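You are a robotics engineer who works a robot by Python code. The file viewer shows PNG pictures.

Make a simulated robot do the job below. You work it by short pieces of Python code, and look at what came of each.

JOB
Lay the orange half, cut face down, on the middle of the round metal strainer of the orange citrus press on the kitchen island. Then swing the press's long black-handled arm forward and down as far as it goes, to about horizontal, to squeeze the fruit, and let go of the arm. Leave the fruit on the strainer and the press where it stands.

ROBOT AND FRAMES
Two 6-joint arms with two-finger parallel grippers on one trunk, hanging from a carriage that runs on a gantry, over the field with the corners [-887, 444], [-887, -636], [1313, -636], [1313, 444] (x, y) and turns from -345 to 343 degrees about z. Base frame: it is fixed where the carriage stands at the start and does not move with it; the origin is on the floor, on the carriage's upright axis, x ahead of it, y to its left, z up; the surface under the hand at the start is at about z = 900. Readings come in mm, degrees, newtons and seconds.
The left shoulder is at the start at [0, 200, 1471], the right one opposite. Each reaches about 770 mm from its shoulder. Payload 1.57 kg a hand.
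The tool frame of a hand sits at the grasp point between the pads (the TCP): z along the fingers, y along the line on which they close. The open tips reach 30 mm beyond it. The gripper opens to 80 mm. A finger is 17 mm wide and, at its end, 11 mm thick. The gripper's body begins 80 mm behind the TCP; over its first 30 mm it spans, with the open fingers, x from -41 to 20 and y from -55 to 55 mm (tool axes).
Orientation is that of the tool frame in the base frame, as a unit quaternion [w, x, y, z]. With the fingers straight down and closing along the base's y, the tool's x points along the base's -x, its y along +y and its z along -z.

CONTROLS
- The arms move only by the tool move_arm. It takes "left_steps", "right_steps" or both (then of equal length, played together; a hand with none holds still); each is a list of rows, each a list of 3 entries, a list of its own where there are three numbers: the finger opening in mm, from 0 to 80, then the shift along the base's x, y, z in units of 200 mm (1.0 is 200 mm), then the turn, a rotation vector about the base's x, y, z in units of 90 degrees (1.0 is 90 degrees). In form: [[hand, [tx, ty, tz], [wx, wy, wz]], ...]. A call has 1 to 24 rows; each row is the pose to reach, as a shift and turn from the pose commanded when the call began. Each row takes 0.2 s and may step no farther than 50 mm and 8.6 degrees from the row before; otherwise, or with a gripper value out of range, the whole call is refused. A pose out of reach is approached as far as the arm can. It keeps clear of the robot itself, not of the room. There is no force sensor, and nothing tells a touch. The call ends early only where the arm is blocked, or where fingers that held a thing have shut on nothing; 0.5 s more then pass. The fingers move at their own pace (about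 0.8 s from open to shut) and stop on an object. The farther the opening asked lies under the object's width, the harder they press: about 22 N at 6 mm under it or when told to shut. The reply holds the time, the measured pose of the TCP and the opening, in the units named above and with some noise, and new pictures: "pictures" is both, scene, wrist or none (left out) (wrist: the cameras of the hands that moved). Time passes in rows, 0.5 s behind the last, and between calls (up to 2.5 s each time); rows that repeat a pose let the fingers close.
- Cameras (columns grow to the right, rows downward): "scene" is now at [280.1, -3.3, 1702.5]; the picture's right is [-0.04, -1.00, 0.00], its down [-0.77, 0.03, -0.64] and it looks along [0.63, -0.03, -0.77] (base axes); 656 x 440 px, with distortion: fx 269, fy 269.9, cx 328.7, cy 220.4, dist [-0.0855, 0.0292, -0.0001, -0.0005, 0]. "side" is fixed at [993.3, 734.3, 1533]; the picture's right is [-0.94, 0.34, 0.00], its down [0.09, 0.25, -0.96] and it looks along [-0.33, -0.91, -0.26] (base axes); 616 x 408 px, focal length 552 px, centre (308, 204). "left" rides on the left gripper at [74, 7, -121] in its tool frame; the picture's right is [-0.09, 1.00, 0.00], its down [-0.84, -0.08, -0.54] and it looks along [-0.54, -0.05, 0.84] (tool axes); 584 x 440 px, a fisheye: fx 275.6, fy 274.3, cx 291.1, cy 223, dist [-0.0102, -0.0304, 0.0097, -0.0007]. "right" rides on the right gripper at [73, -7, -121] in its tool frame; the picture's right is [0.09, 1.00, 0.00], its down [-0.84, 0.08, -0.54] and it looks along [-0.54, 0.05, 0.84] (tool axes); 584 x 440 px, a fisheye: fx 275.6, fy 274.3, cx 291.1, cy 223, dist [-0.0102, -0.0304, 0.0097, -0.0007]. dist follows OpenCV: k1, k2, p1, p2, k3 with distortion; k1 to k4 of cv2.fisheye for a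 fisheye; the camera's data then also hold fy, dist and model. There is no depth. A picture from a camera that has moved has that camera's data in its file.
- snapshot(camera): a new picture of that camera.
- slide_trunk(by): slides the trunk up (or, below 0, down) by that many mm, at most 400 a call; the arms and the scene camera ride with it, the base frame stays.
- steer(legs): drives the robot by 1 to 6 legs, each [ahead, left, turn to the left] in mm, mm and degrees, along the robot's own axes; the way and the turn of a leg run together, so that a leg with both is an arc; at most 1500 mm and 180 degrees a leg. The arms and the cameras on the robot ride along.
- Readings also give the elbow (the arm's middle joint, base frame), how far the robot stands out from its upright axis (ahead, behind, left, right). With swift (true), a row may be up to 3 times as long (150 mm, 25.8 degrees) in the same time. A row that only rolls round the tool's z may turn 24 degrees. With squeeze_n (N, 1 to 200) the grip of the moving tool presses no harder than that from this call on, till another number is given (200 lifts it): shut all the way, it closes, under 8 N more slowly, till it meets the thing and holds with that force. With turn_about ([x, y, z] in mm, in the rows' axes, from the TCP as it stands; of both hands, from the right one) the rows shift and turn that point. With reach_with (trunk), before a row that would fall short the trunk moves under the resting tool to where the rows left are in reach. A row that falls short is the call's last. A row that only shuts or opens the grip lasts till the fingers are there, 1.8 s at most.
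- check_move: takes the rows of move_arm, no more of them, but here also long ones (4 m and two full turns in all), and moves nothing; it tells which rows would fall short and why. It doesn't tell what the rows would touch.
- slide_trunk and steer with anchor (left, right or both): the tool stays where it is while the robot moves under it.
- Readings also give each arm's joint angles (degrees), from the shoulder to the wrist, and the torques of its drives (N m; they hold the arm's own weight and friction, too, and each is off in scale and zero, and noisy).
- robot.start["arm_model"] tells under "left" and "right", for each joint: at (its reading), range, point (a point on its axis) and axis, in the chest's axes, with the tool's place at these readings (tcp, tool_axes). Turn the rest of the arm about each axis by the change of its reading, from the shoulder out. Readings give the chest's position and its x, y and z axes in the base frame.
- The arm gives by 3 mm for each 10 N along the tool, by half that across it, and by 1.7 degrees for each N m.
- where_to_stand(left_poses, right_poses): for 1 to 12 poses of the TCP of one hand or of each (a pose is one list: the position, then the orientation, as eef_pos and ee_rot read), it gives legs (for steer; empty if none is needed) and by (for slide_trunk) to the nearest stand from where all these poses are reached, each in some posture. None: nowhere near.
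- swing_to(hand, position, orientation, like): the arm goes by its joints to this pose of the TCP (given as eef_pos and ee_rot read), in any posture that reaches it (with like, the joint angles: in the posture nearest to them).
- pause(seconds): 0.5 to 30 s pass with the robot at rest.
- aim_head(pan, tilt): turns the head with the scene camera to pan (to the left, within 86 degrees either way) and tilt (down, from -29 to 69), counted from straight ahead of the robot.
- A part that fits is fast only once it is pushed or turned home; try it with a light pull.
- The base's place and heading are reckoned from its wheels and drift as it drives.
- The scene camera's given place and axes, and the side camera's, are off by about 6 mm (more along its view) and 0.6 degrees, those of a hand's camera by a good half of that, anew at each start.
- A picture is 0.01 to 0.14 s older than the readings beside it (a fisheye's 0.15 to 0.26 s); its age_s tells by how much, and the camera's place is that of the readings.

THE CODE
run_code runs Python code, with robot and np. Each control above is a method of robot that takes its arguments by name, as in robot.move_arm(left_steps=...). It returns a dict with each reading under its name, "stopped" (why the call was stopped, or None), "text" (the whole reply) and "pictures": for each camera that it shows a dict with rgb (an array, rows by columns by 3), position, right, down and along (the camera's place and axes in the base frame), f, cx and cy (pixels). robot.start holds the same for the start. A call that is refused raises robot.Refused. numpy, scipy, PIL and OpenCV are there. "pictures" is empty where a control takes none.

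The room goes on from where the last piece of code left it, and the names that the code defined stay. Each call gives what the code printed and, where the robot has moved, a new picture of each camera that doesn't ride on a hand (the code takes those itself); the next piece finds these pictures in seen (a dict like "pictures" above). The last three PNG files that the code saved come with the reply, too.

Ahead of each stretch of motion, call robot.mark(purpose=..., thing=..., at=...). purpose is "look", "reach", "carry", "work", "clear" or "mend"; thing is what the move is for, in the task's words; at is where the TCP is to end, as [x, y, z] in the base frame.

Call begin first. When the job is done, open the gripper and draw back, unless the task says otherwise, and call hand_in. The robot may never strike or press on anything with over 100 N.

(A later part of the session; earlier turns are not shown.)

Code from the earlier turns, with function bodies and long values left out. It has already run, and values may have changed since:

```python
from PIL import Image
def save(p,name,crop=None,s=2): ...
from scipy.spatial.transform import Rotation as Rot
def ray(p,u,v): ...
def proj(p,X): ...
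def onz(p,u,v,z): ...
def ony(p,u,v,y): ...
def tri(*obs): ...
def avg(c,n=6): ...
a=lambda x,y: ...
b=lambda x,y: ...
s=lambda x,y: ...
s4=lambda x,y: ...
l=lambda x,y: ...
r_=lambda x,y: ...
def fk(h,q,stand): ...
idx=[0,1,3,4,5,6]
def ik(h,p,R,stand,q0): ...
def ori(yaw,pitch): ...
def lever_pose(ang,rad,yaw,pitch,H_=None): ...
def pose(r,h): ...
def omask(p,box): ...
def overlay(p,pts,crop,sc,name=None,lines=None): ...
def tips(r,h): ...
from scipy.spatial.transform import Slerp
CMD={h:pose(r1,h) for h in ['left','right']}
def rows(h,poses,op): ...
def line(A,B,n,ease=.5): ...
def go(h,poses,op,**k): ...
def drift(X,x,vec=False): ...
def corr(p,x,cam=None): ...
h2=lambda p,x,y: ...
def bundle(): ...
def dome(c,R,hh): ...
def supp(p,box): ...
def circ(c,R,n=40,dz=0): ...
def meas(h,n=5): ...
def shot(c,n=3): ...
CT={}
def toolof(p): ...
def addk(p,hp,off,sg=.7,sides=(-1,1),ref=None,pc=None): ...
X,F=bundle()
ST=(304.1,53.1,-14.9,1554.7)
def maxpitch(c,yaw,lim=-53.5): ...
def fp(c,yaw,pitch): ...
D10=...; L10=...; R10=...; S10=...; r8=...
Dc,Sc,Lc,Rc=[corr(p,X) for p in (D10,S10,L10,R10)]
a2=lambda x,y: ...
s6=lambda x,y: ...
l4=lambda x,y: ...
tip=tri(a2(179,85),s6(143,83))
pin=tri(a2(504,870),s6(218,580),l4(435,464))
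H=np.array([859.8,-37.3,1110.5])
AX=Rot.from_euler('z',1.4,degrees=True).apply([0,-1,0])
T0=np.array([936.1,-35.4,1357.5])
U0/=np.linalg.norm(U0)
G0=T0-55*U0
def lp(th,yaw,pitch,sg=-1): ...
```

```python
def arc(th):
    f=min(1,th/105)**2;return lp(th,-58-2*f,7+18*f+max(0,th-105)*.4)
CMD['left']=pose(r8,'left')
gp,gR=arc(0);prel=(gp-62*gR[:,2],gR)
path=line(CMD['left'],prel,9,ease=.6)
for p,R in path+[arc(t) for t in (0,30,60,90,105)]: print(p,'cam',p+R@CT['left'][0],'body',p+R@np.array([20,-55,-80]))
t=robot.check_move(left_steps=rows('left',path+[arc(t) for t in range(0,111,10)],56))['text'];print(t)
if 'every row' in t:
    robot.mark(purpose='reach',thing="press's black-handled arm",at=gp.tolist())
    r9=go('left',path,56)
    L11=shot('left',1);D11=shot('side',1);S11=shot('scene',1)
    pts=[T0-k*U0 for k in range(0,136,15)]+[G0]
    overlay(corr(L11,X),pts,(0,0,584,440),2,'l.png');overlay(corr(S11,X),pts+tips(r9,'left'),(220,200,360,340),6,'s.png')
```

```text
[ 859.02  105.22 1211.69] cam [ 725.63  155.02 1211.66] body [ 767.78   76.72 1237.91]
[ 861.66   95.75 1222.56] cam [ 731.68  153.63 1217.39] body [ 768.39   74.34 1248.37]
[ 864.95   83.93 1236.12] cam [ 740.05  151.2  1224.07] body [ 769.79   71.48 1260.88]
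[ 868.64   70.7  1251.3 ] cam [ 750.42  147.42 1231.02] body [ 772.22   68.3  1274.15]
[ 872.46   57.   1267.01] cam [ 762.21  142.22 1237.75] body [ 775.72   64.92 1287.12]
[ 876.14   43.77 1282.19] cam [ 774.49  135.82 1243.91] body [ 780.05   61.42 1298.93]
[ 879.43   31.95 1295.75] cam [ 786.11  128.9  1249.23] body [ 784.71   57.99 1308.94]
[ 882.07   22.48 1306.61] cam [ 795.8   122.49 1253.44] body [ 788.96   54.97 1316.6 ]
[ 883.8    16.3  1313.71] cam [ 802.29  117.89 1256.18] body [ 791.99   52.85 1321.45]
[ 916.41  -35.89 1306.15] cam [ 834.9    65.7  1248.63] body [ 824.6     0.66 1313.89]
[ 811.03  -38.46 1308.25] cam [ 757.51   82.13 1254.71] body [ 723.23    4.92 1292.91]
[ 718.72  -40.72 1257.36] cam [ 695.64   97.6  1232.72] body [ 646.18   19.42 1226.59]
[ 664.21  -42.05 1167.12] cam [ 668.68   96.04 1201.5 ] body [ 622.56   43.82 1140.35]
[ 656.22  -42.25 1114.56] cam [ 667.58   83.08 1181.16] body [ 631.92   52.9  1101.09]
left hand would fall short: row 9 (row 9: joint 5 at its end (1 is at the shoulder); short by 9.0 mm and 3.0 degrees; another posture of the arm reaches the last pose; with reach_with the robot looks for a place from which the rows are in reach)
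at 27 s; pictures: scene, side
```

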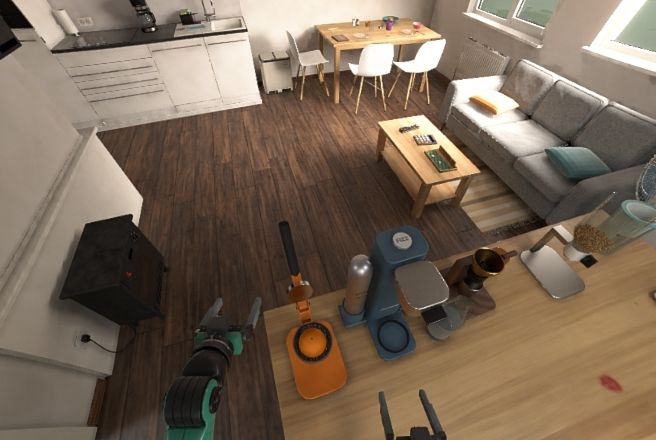

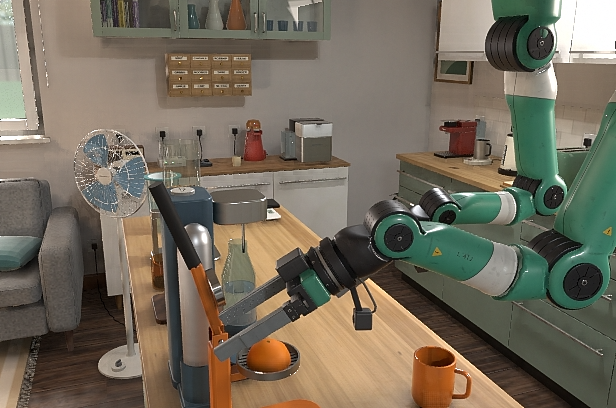

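```python
def arc(th):
    f=min(1,th/105)**2;return lp(th,-56-4*f,7+18*f+max(0,th-105)*.4)
gp,gR=arc(0);pR=lp(0,-51,7)[1];prel=(gp-62*pR[:,2],pR)
path=line(CMD['left'],prel,8,ease=.6)
t=robot.check_move(left_steps=rows('left',path+[arc(t) for t in range(0,111,10)],56))['text'];print(t)
if 'every row' in t:
    robot.mark(purpose='reach',thing="press's black-handled arm",at=gp.tolist())
    r9=go('left',path,56)
    L11=shot('left',1);D11=shot('side',1);S11=shot('scene',1)
    pts=[T0-k*U0 for k in range(0,136,15)]+[G0]
    overlay(corr(L11,X),pts,(0,0,584,440),2,'l.png');overlay(corr(S11,X),pts+tips(r9,'left'),(220,200,360,340),6,'s.png')
```

```text
every row is in reach
stopped None pos [ 876.    11.4 1312.4] err [-1.68 -0.54 -1.31] [ 0.1  -0.19  0.11] open 55.9 q [6.0, 24.1, 0.0, 85.8, 61.4, -49.2, -39.9] tq [-0.28, 10.99, 0.09, 4.12, 0.72, 0.63, 0.0] chest [304.2, 53.1, 1554.7]
at 29 s; pictures: scene, side, l.png, s.png
```

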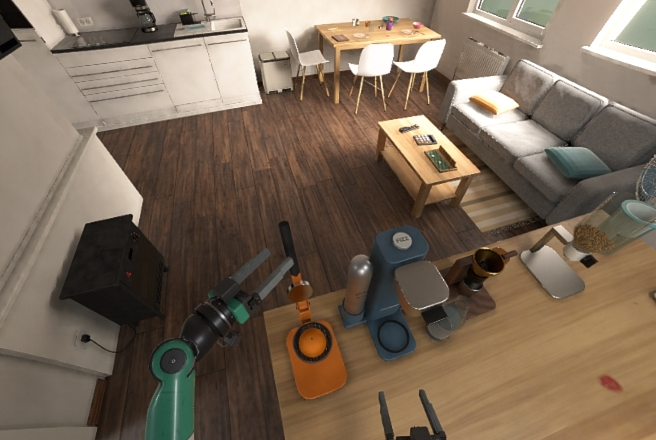

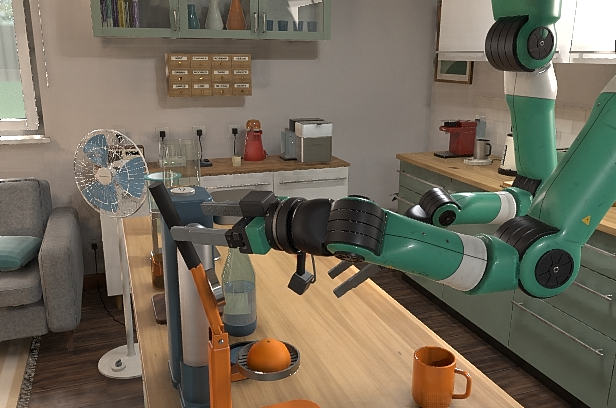

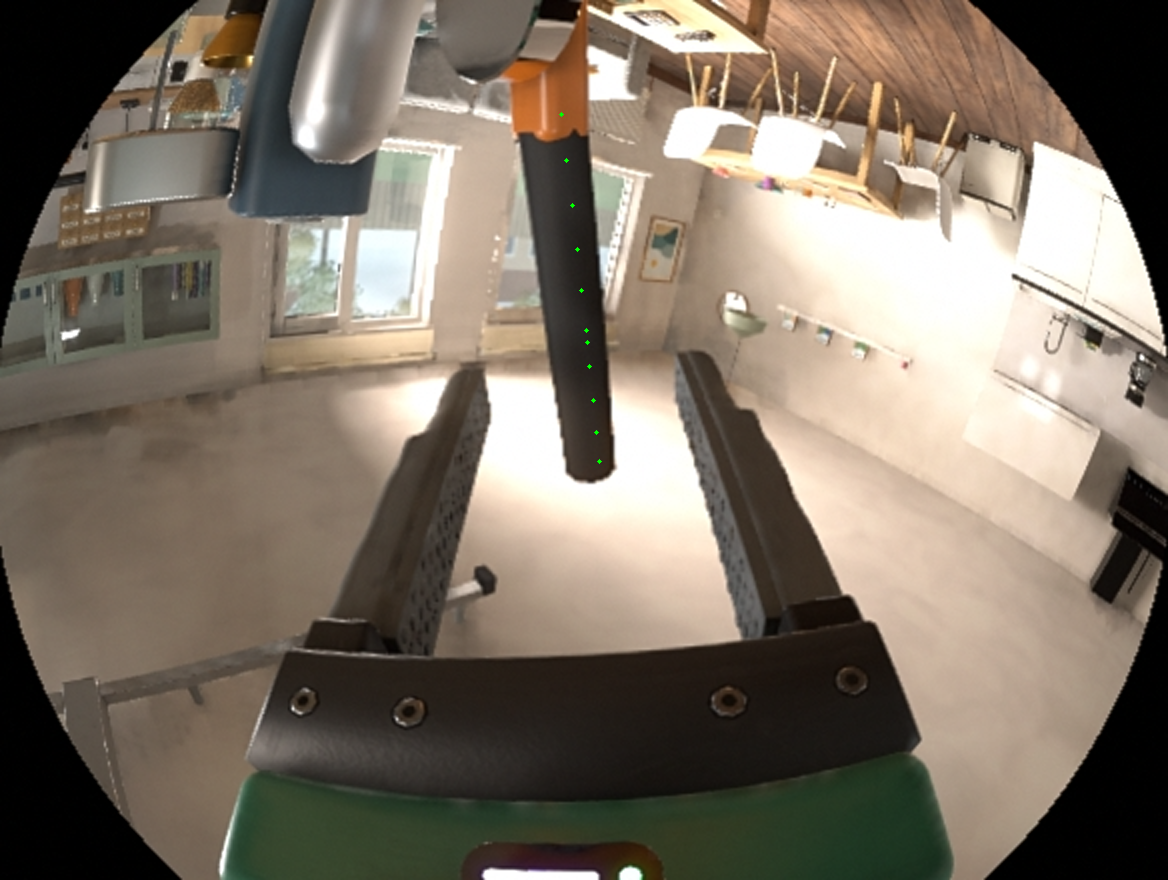

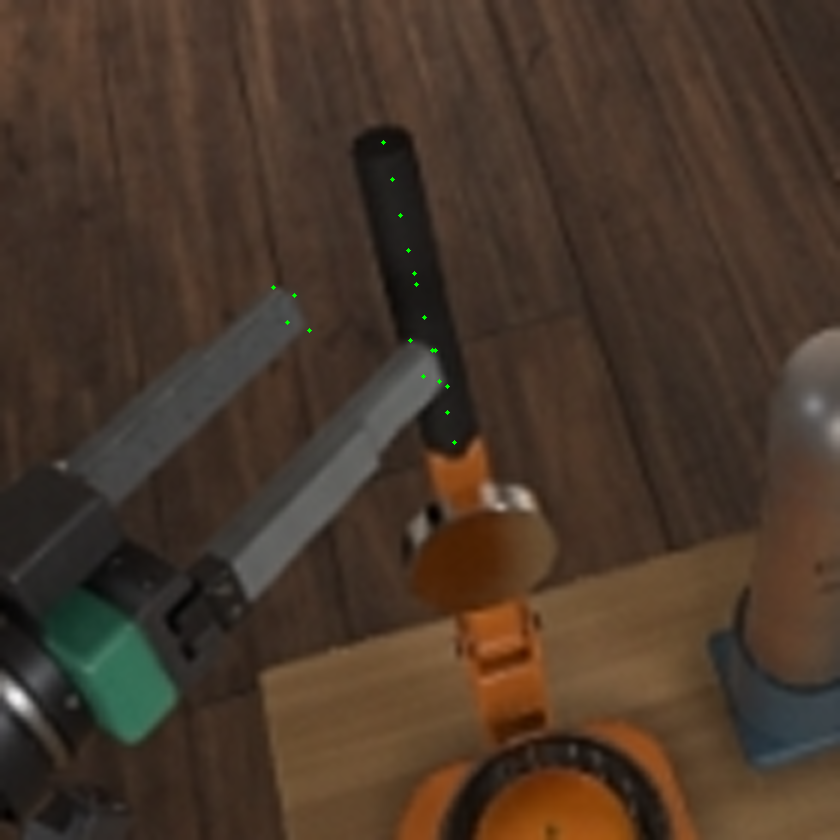

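```python
sl=Slerp([0,1],Rot.from_matrix([prel[1],gR]))
path=[(prel[0]+(gp-prel[0])*t,sl(t).as_matrix()) for t in (.25,.6,.87,.98,1)]
r10=go('left',path,[56,56,56,40,40])
L12=shot('left',1);S12=shot('scene',1);print(toolof(L12)[0])
pp,R=toolof(L12)
overlay(corr(L12,X),pts+[pp+R@np.array([8,g*r10['left_opening']/2,z]) for g in(-1,1) for z in (0,30)],(170,80,410,340),4,'l.png');overlay(corr(S12,X),pts+tips(r10,'left'),(240,200,330,290),8,'s.png');
```

```text
stopped None pos [ 915.1  -35.4 1304.5] err [-1.31  0.49 -1.65] [-0.16 -0.09 -0.06] open 40.1 q [2.5, 37.0, 0.0, 60.8, 72.5, -46.0, -54.4] tq [0.0, 12.84, 0.16, 4.3, 0.69, 0.3, 0.07] chest [304.2, 53.1, 1554.7]
[ 914.61  -36.2  1305.34]
at 30 s; pictures: scene, side, l.png, s.png
```

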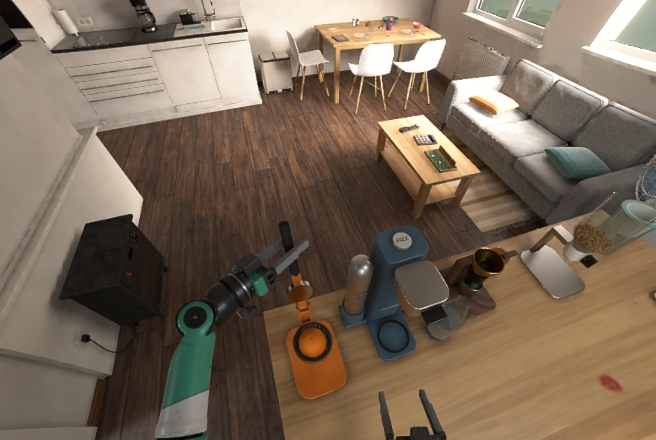

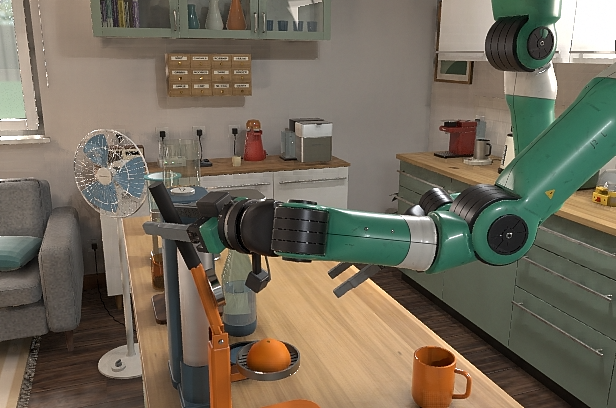

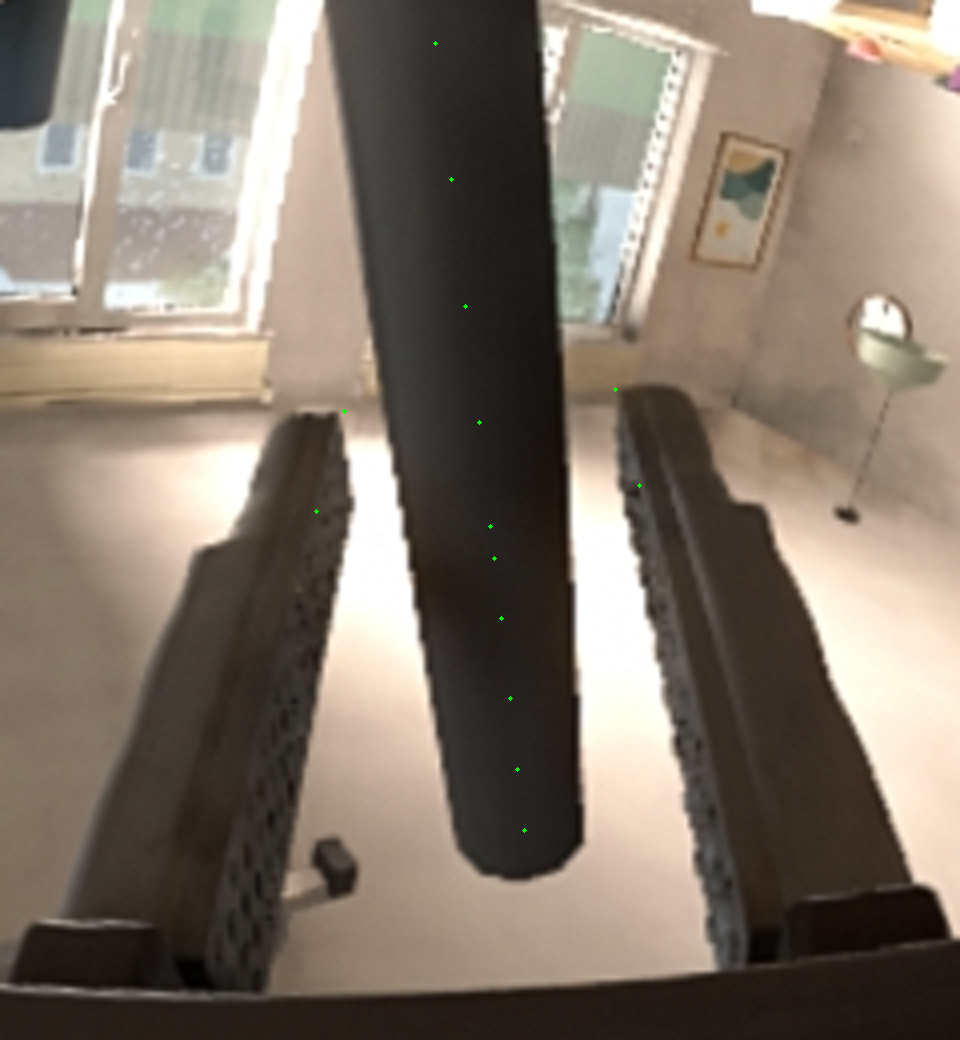

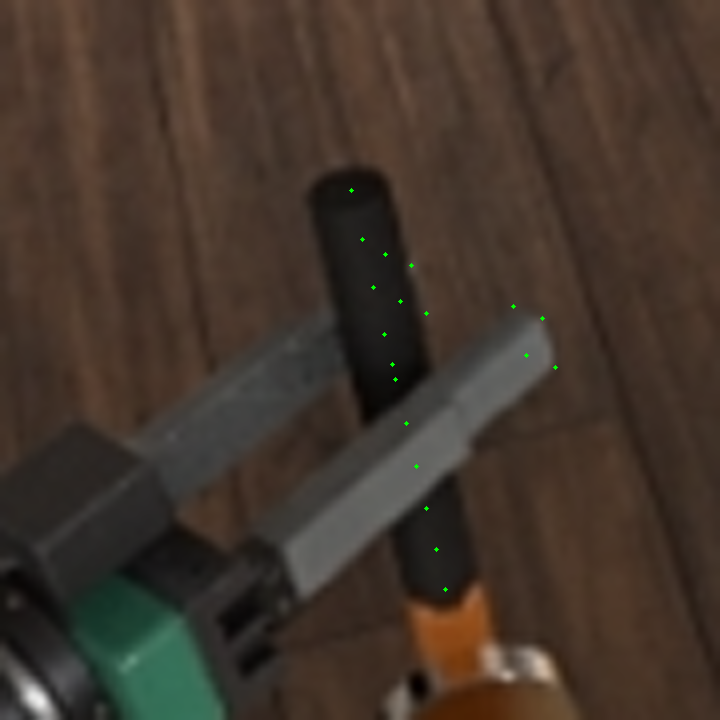

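```python
CMD['left']=(gp+[-1.5,0,-1.3],gR)
robot.mark(purpose='work',thing="press's black-handled arm",at=arc(108)[0].tolist())
path=[CMD['left']]+[arc(t) for t in (1.5,4.5,9,14.5,20.5,26.5,32.5,38.5,44.5,50)]
r11=go('left',path,20.3,squeeze_n=200)
def look(th,r):
    global L13,D13,S13,R13
    L13=shot('left',1);D13=shot('side',1);S13=shot('scene',1);R13=shot('right',1)
    Rr_=Rot.from_rotvec(AX*th,degrees=True)
    pts=np.vstack([[H+Rr_.apply(T0-k*U0-H) for k in range(0,136,27)],[859.5,-19.7,1110.5],circ([777.8,-38.3,1059.5],51.5,16)])
    overlay(corr(L13,X),pts,(0,0,584,440),2,'l.png');overlay(corr(R13,X),pts,(340,20,584,340),3,'r.png')
    Image.fromarray(np.hstack([overlay(corr(D13,X),pts,(190,208,390,408),4),overlay(corr(S13,X),pts,(260,240,370,440),4)])).save('a.png')
look(50,r11)
```

```text
stopped None pos [ 747.7  -38.9 1280.7] err [1.35 1.14 1.06] [0.08 0.04 0.33] open 21.8 q [-5.4, 5.4, 0.0, 109.3, 49.0, -50.5, -71.3] tq [-1.25, 6.58, 0.2, 4.09, 0.37, 0.35, -0.03] chest [304.2, 53.2, 1554.7]
at 34 s; pictures: scene, side, l.png, r.png, a.png
```

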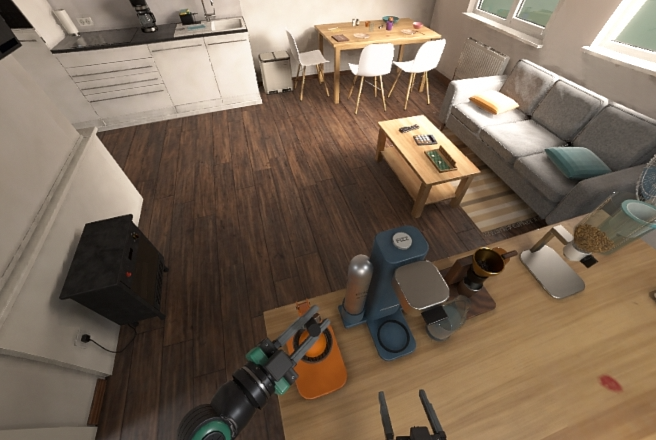

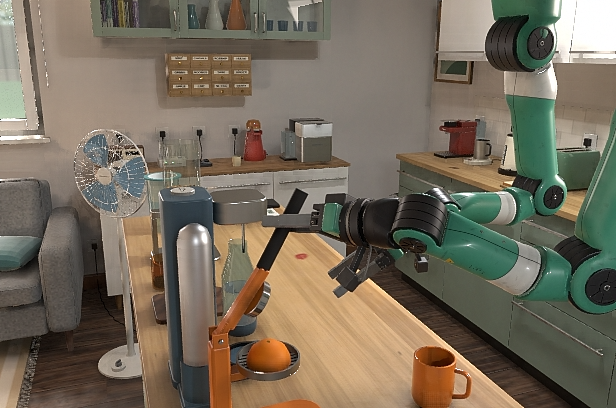

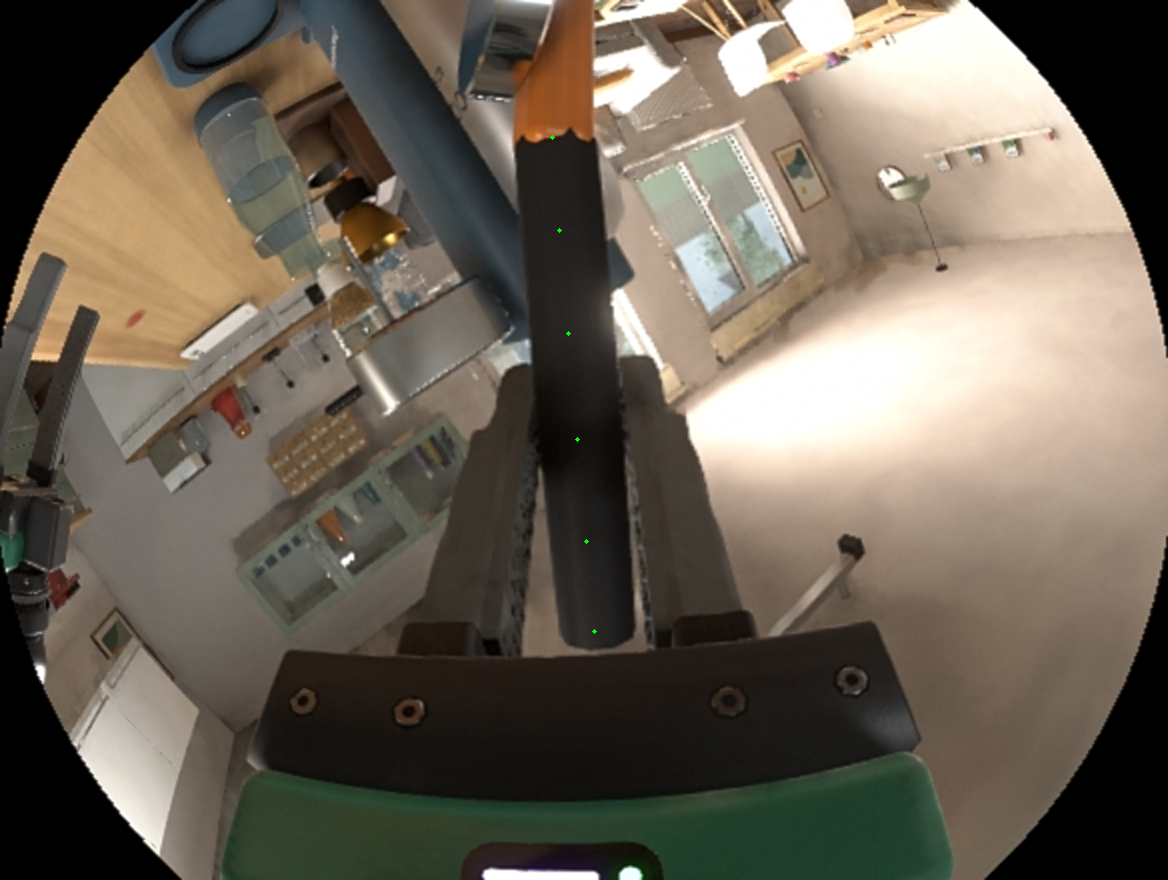

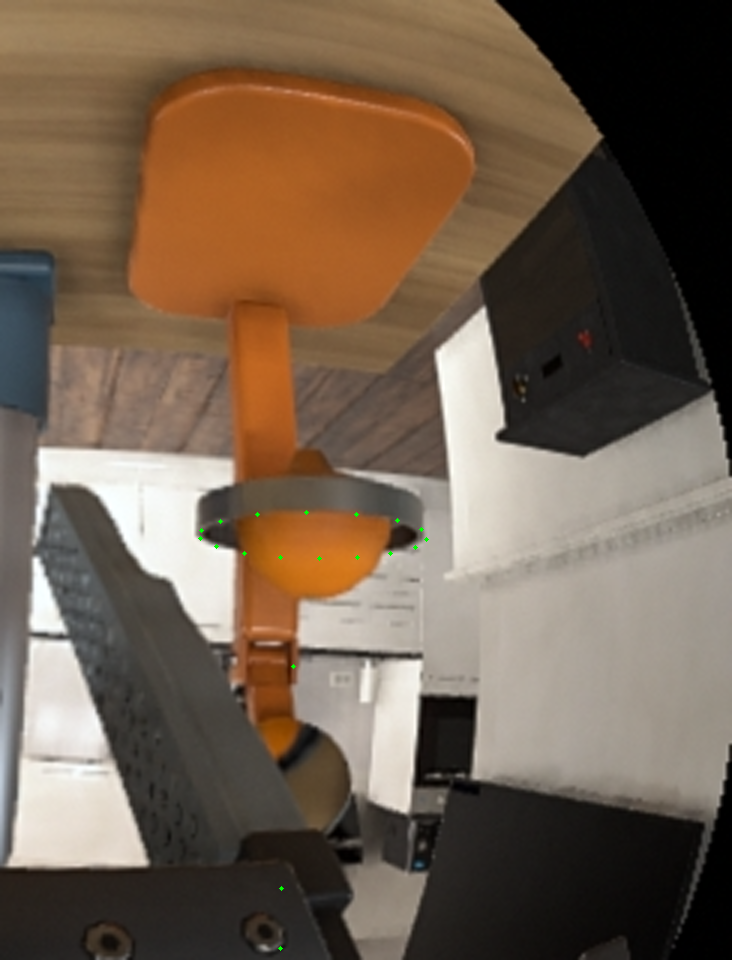

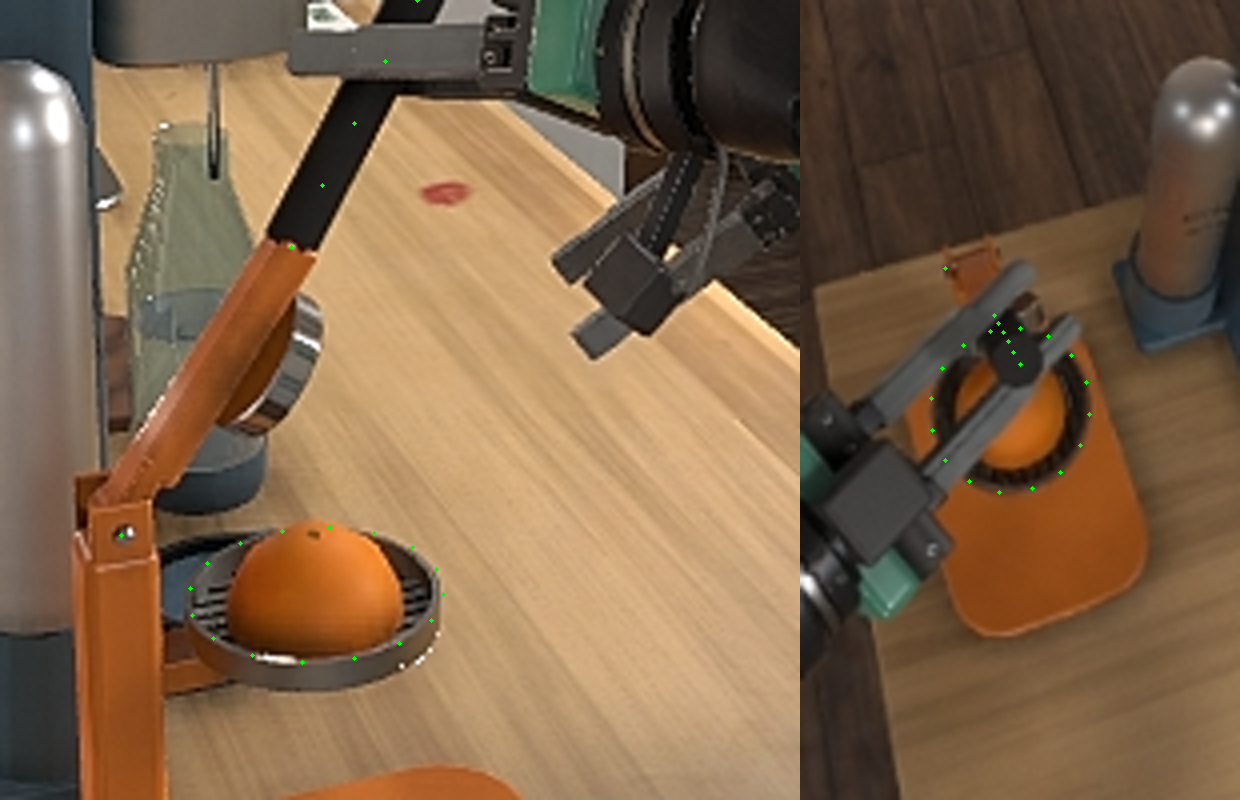

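```python
path=[arc(t) for t in (54,59.5,65,70.5,76,81.5,87,92,96.5,100,102.5,104)]
pr=[CMD['left']]+path
print([round(np.degrees(Rot.from_matrix(pr[i+1][1]@pr[i][1].T).magnitude()),1) for i in range(len(path))])
t=robot.check_move(left_steps=rows('left',path+[arc(110)],20.3))['text'];print(t)
if 'every row' in t:
    r12=go('left',path,20.3);look(104,r12)
```

```text
[np.float64(4.4), np.float64(6.4), np.float64(6.8), np.float64(7.2), np.float64(7.5), np.float64(7.8), np.float64(7.9), np.float64(7.1), np.float64(6.2), np.float64(4.7), np.float64(3.3), np.float64(1.9)]
every row is in reach
stopped None pos [ 658.4  -42.3 1119.3] err [ 2.08 -0.06  1.19] [-0.17 -0.1  -0.12] open 21.8 q [-13.7, -7.4, 0.0, 96.4, 49.7, -38.4, -152.8] tq [0.84, 3.71, 0.22, 2.69, -0.32, 0.56, -0.03] chest [304.1, 52.9, 1554.7]
at 37 s; pictures: scene, side, l.png, r.png, a.png
```

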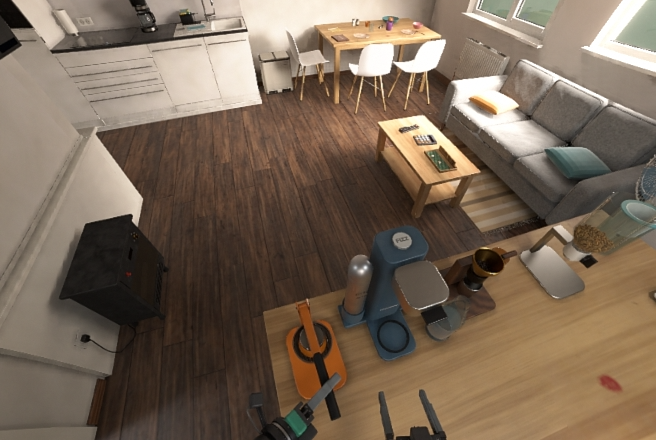

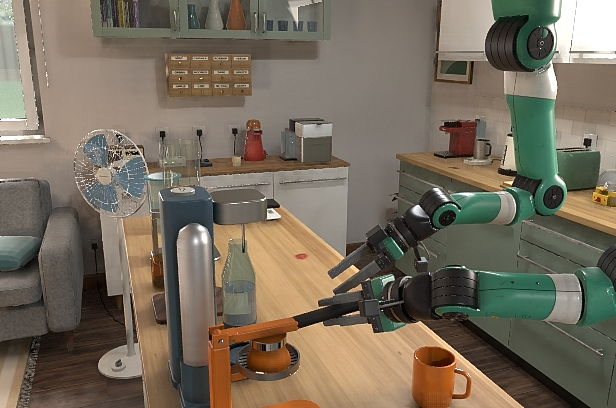

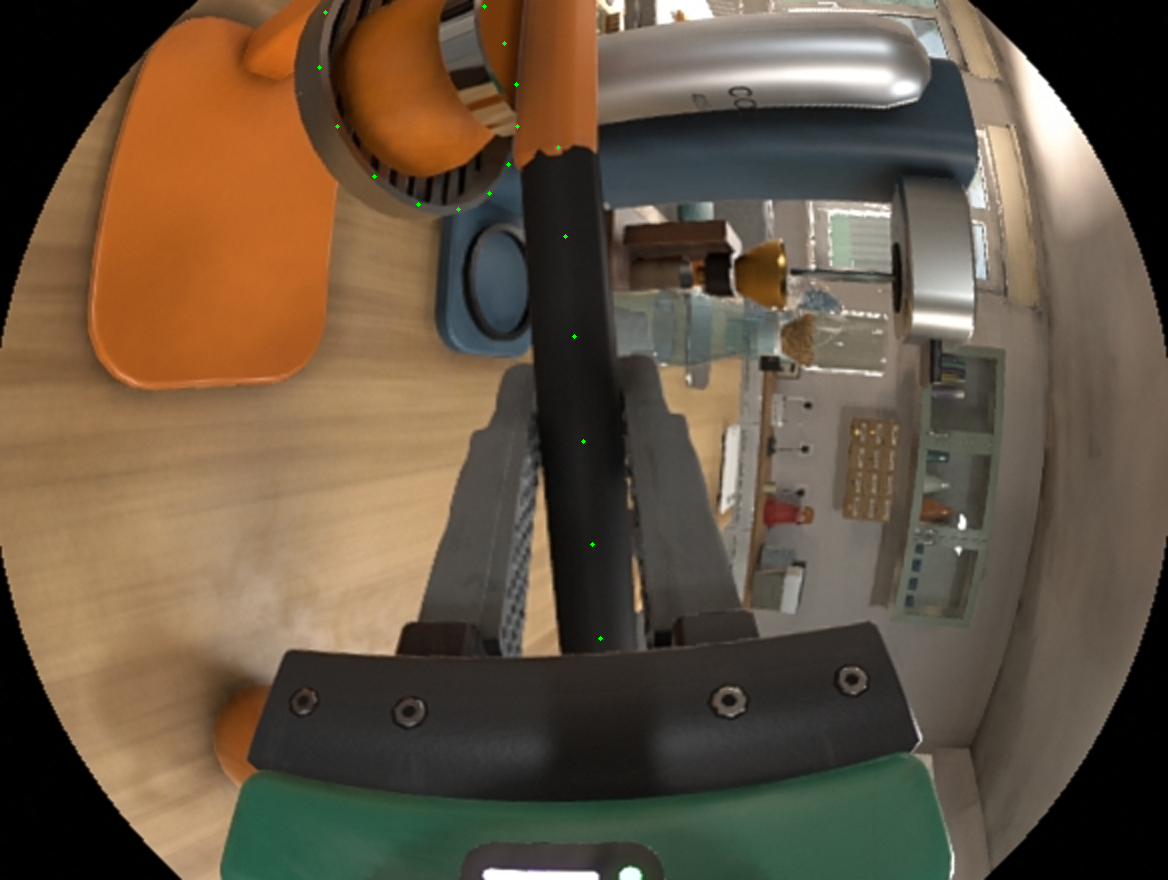

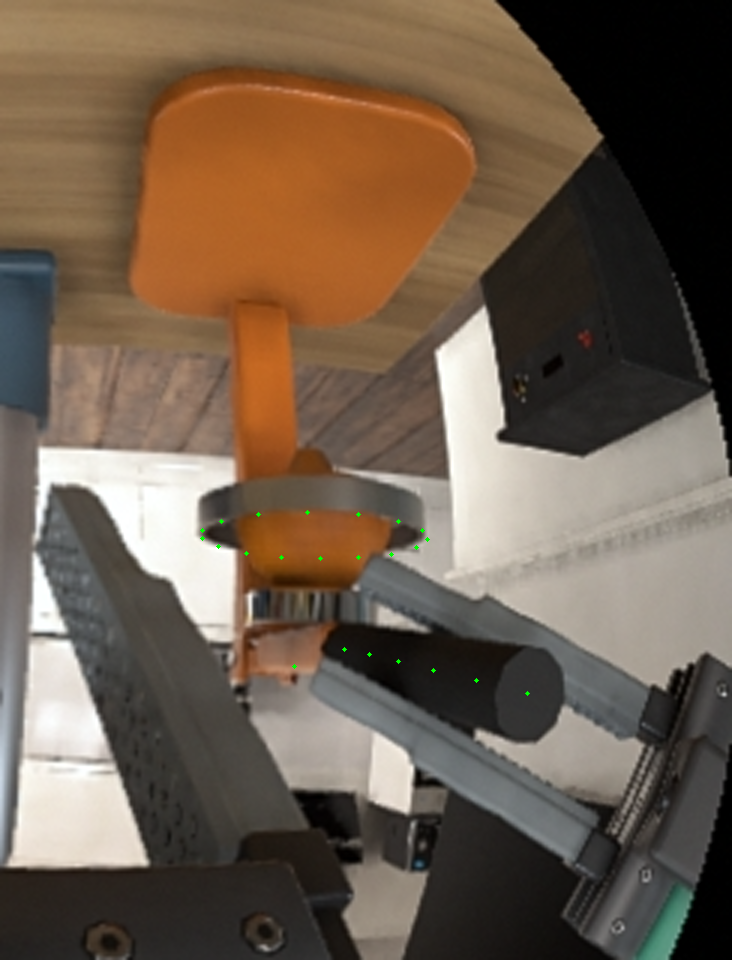

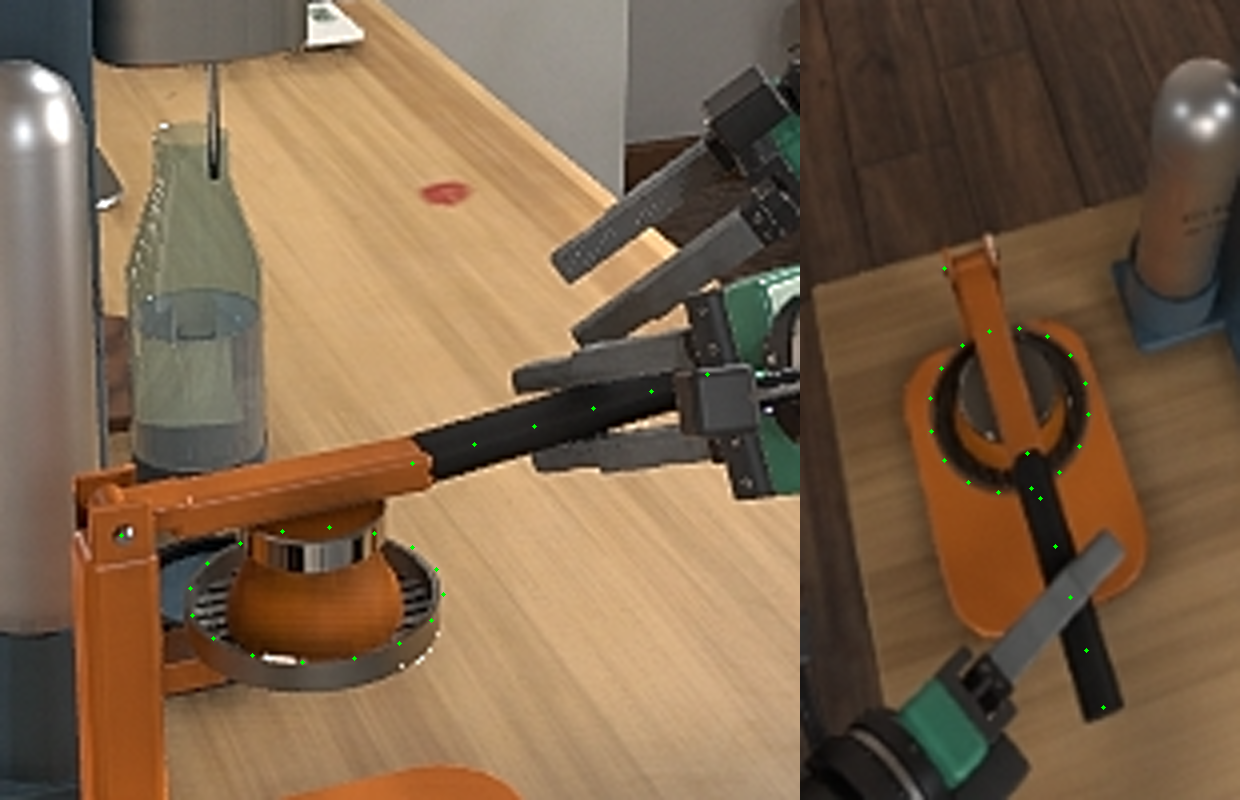

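```python
B=arc(104)
def arc2(th):
    Rr_=Rot.from_rotvec(AX*(th-104),degrees=True);return (H+Rr_.apply(B[0]-H),Rr_.as_matrix()@B[1])
def force(r,ref):
    q=np.array(r['left_joint angles']);J=[]
    for i in idx:
        d=np.zeros(7);d[i]=.01;J.append((fk('left',q+d,ST)[0]-fk('left',q,ST)[0])/np.radians(.01)/1000)
    return np.linalg.lstsq(np.array(J),(np.array(r['left_joint torques'])-ref['left_joint torques'])[idx],rcond=None)[0]
Rprev=R13
r13=go('left',[arc2(t) for t in (104.7,105.4,106)],20.3);look(106,r13);print('force',force(r13,r12),toolof(L13)[0])
```

```text
stopped None pos [ 657.8  -41.9 1117.7] err [1.62 0.35 6.7 ] [-0.09  0.07 -0.21] open 22.3 q [-14.1, -7.5, 0.0, 95.1, 51.7, -36.2, -156.4] tq [0.96, 0.05, 0.11, -0.45, -1.33, -0.24, -0.1] chest [304.3, 52.9, 1554.8]
force [-1.01  1.56 -7.21] [ 657.03  -42.48 1114.48]
at 38 s; pictures: scene, side, l.png, r.png, a.png
```

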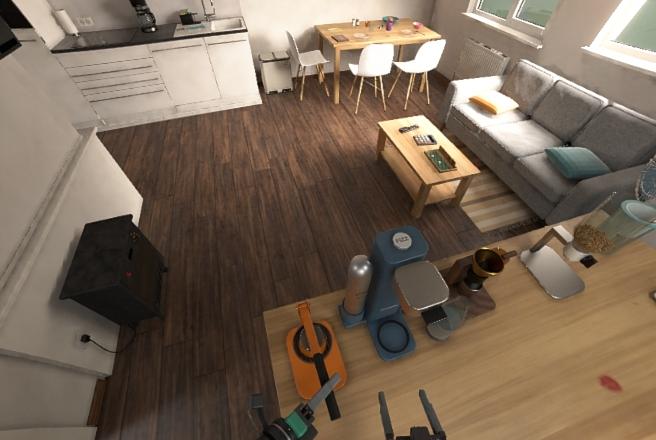

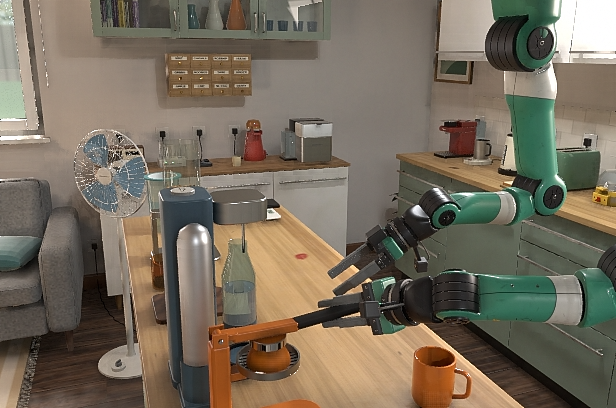

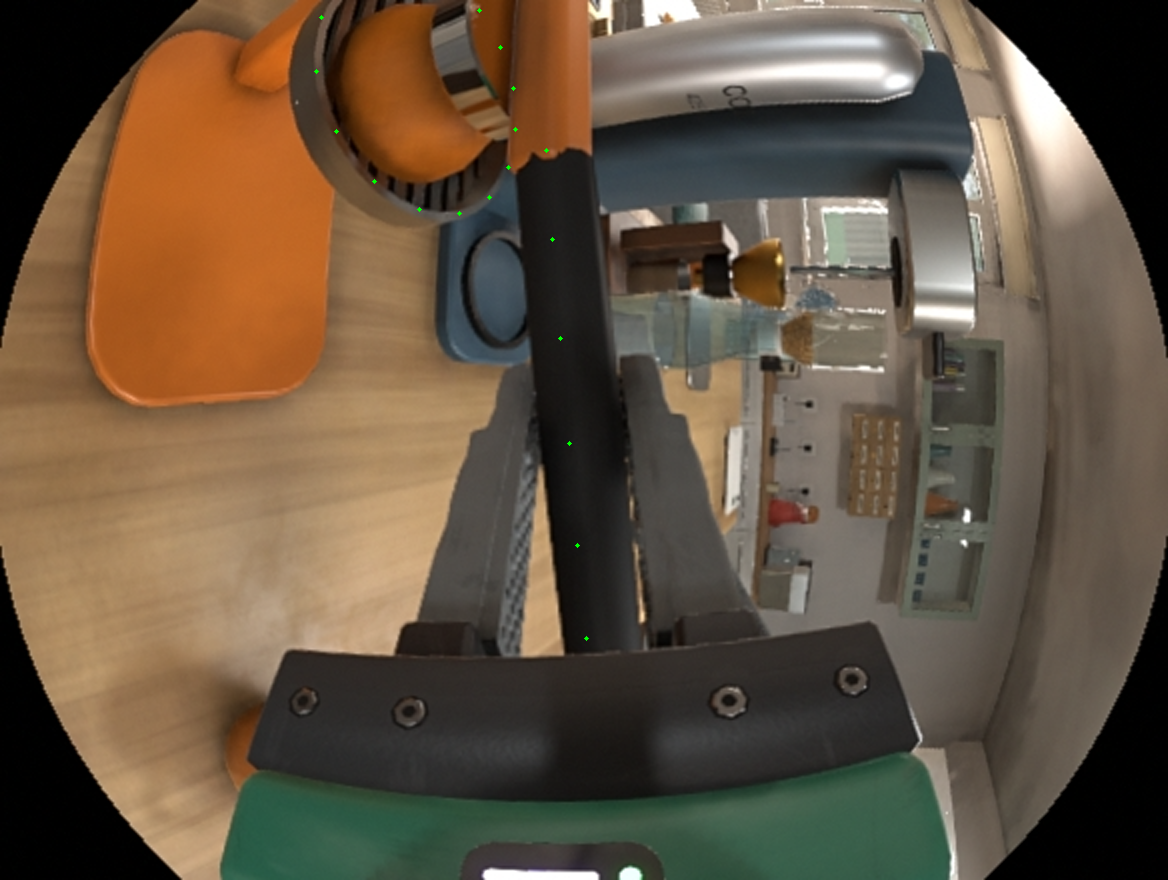

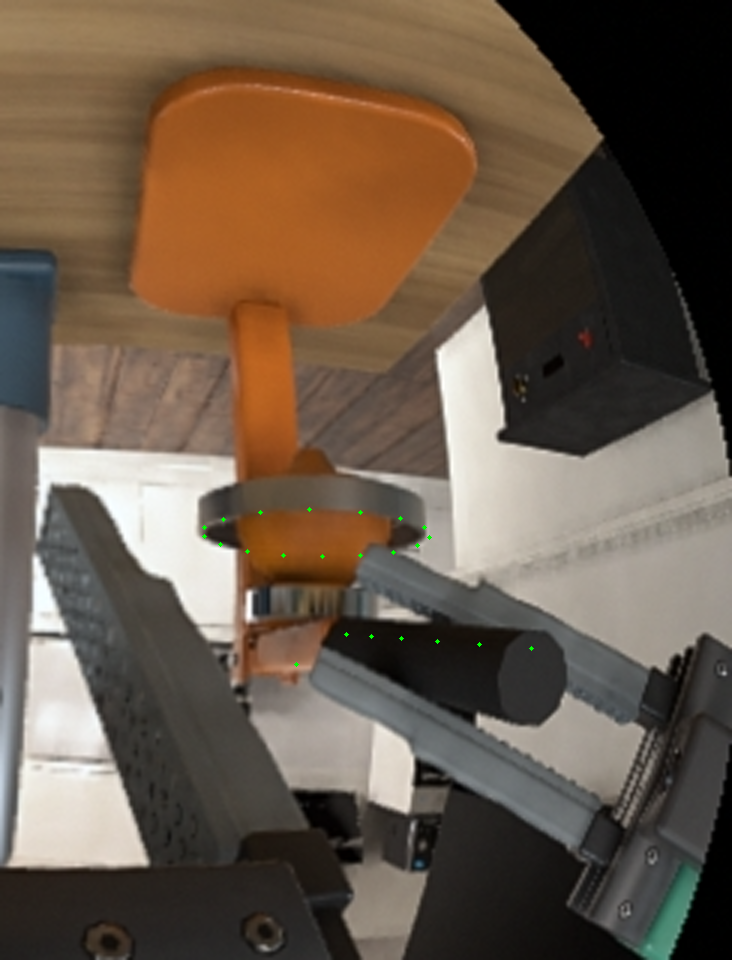

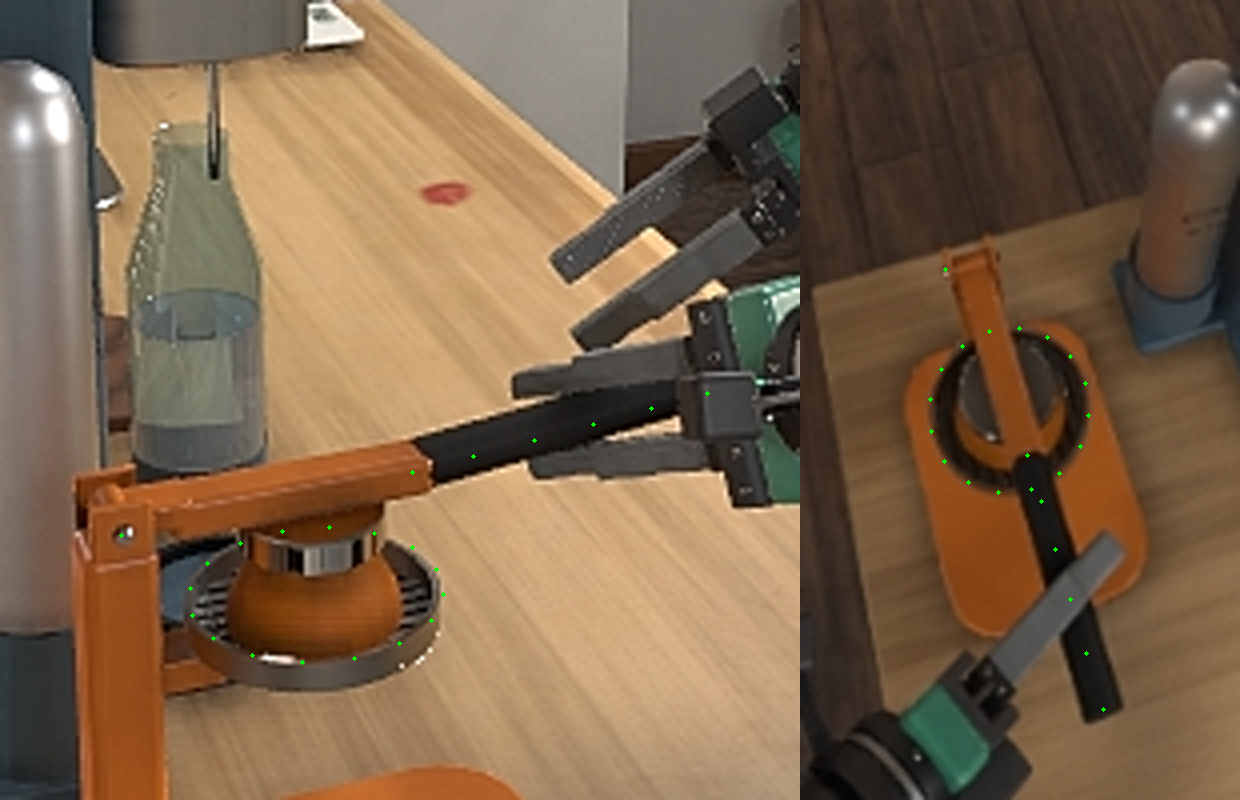

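```python
Rprev2=R13;Dprev2=D13
r14=go('left',[arc2(t) for t in (106.7,107.4,108)],20.3);look(105,r14);print('force',force(r14,r12),toolof(L13)[0])
Image.fromarray(np.hstack([overlay(p,None,(380,30,550,290),3) for p in (Rprev2,R13)])).save('r.png')
```

```text
stopped None pos [ 660.   -43.7 1113.3] err [ 3.71 -1.45  9.41] [-0.8  -0.01  0.25] open 25.9 q [-14.6, -7.7, 0.0, 92.9, 55.5, -32.9, -161.7] tq [1.22, -4.39, 0.13, -4.66, -2.72, -1.05, -0.12] chest [304.5, 52.7, 1554.8]
force [ -1.15   2.73 -17.3 ] [ 659.31  -42.98 1111.55]
at 39 s; pictures: scene, side, l.png, a.png, r.png
```

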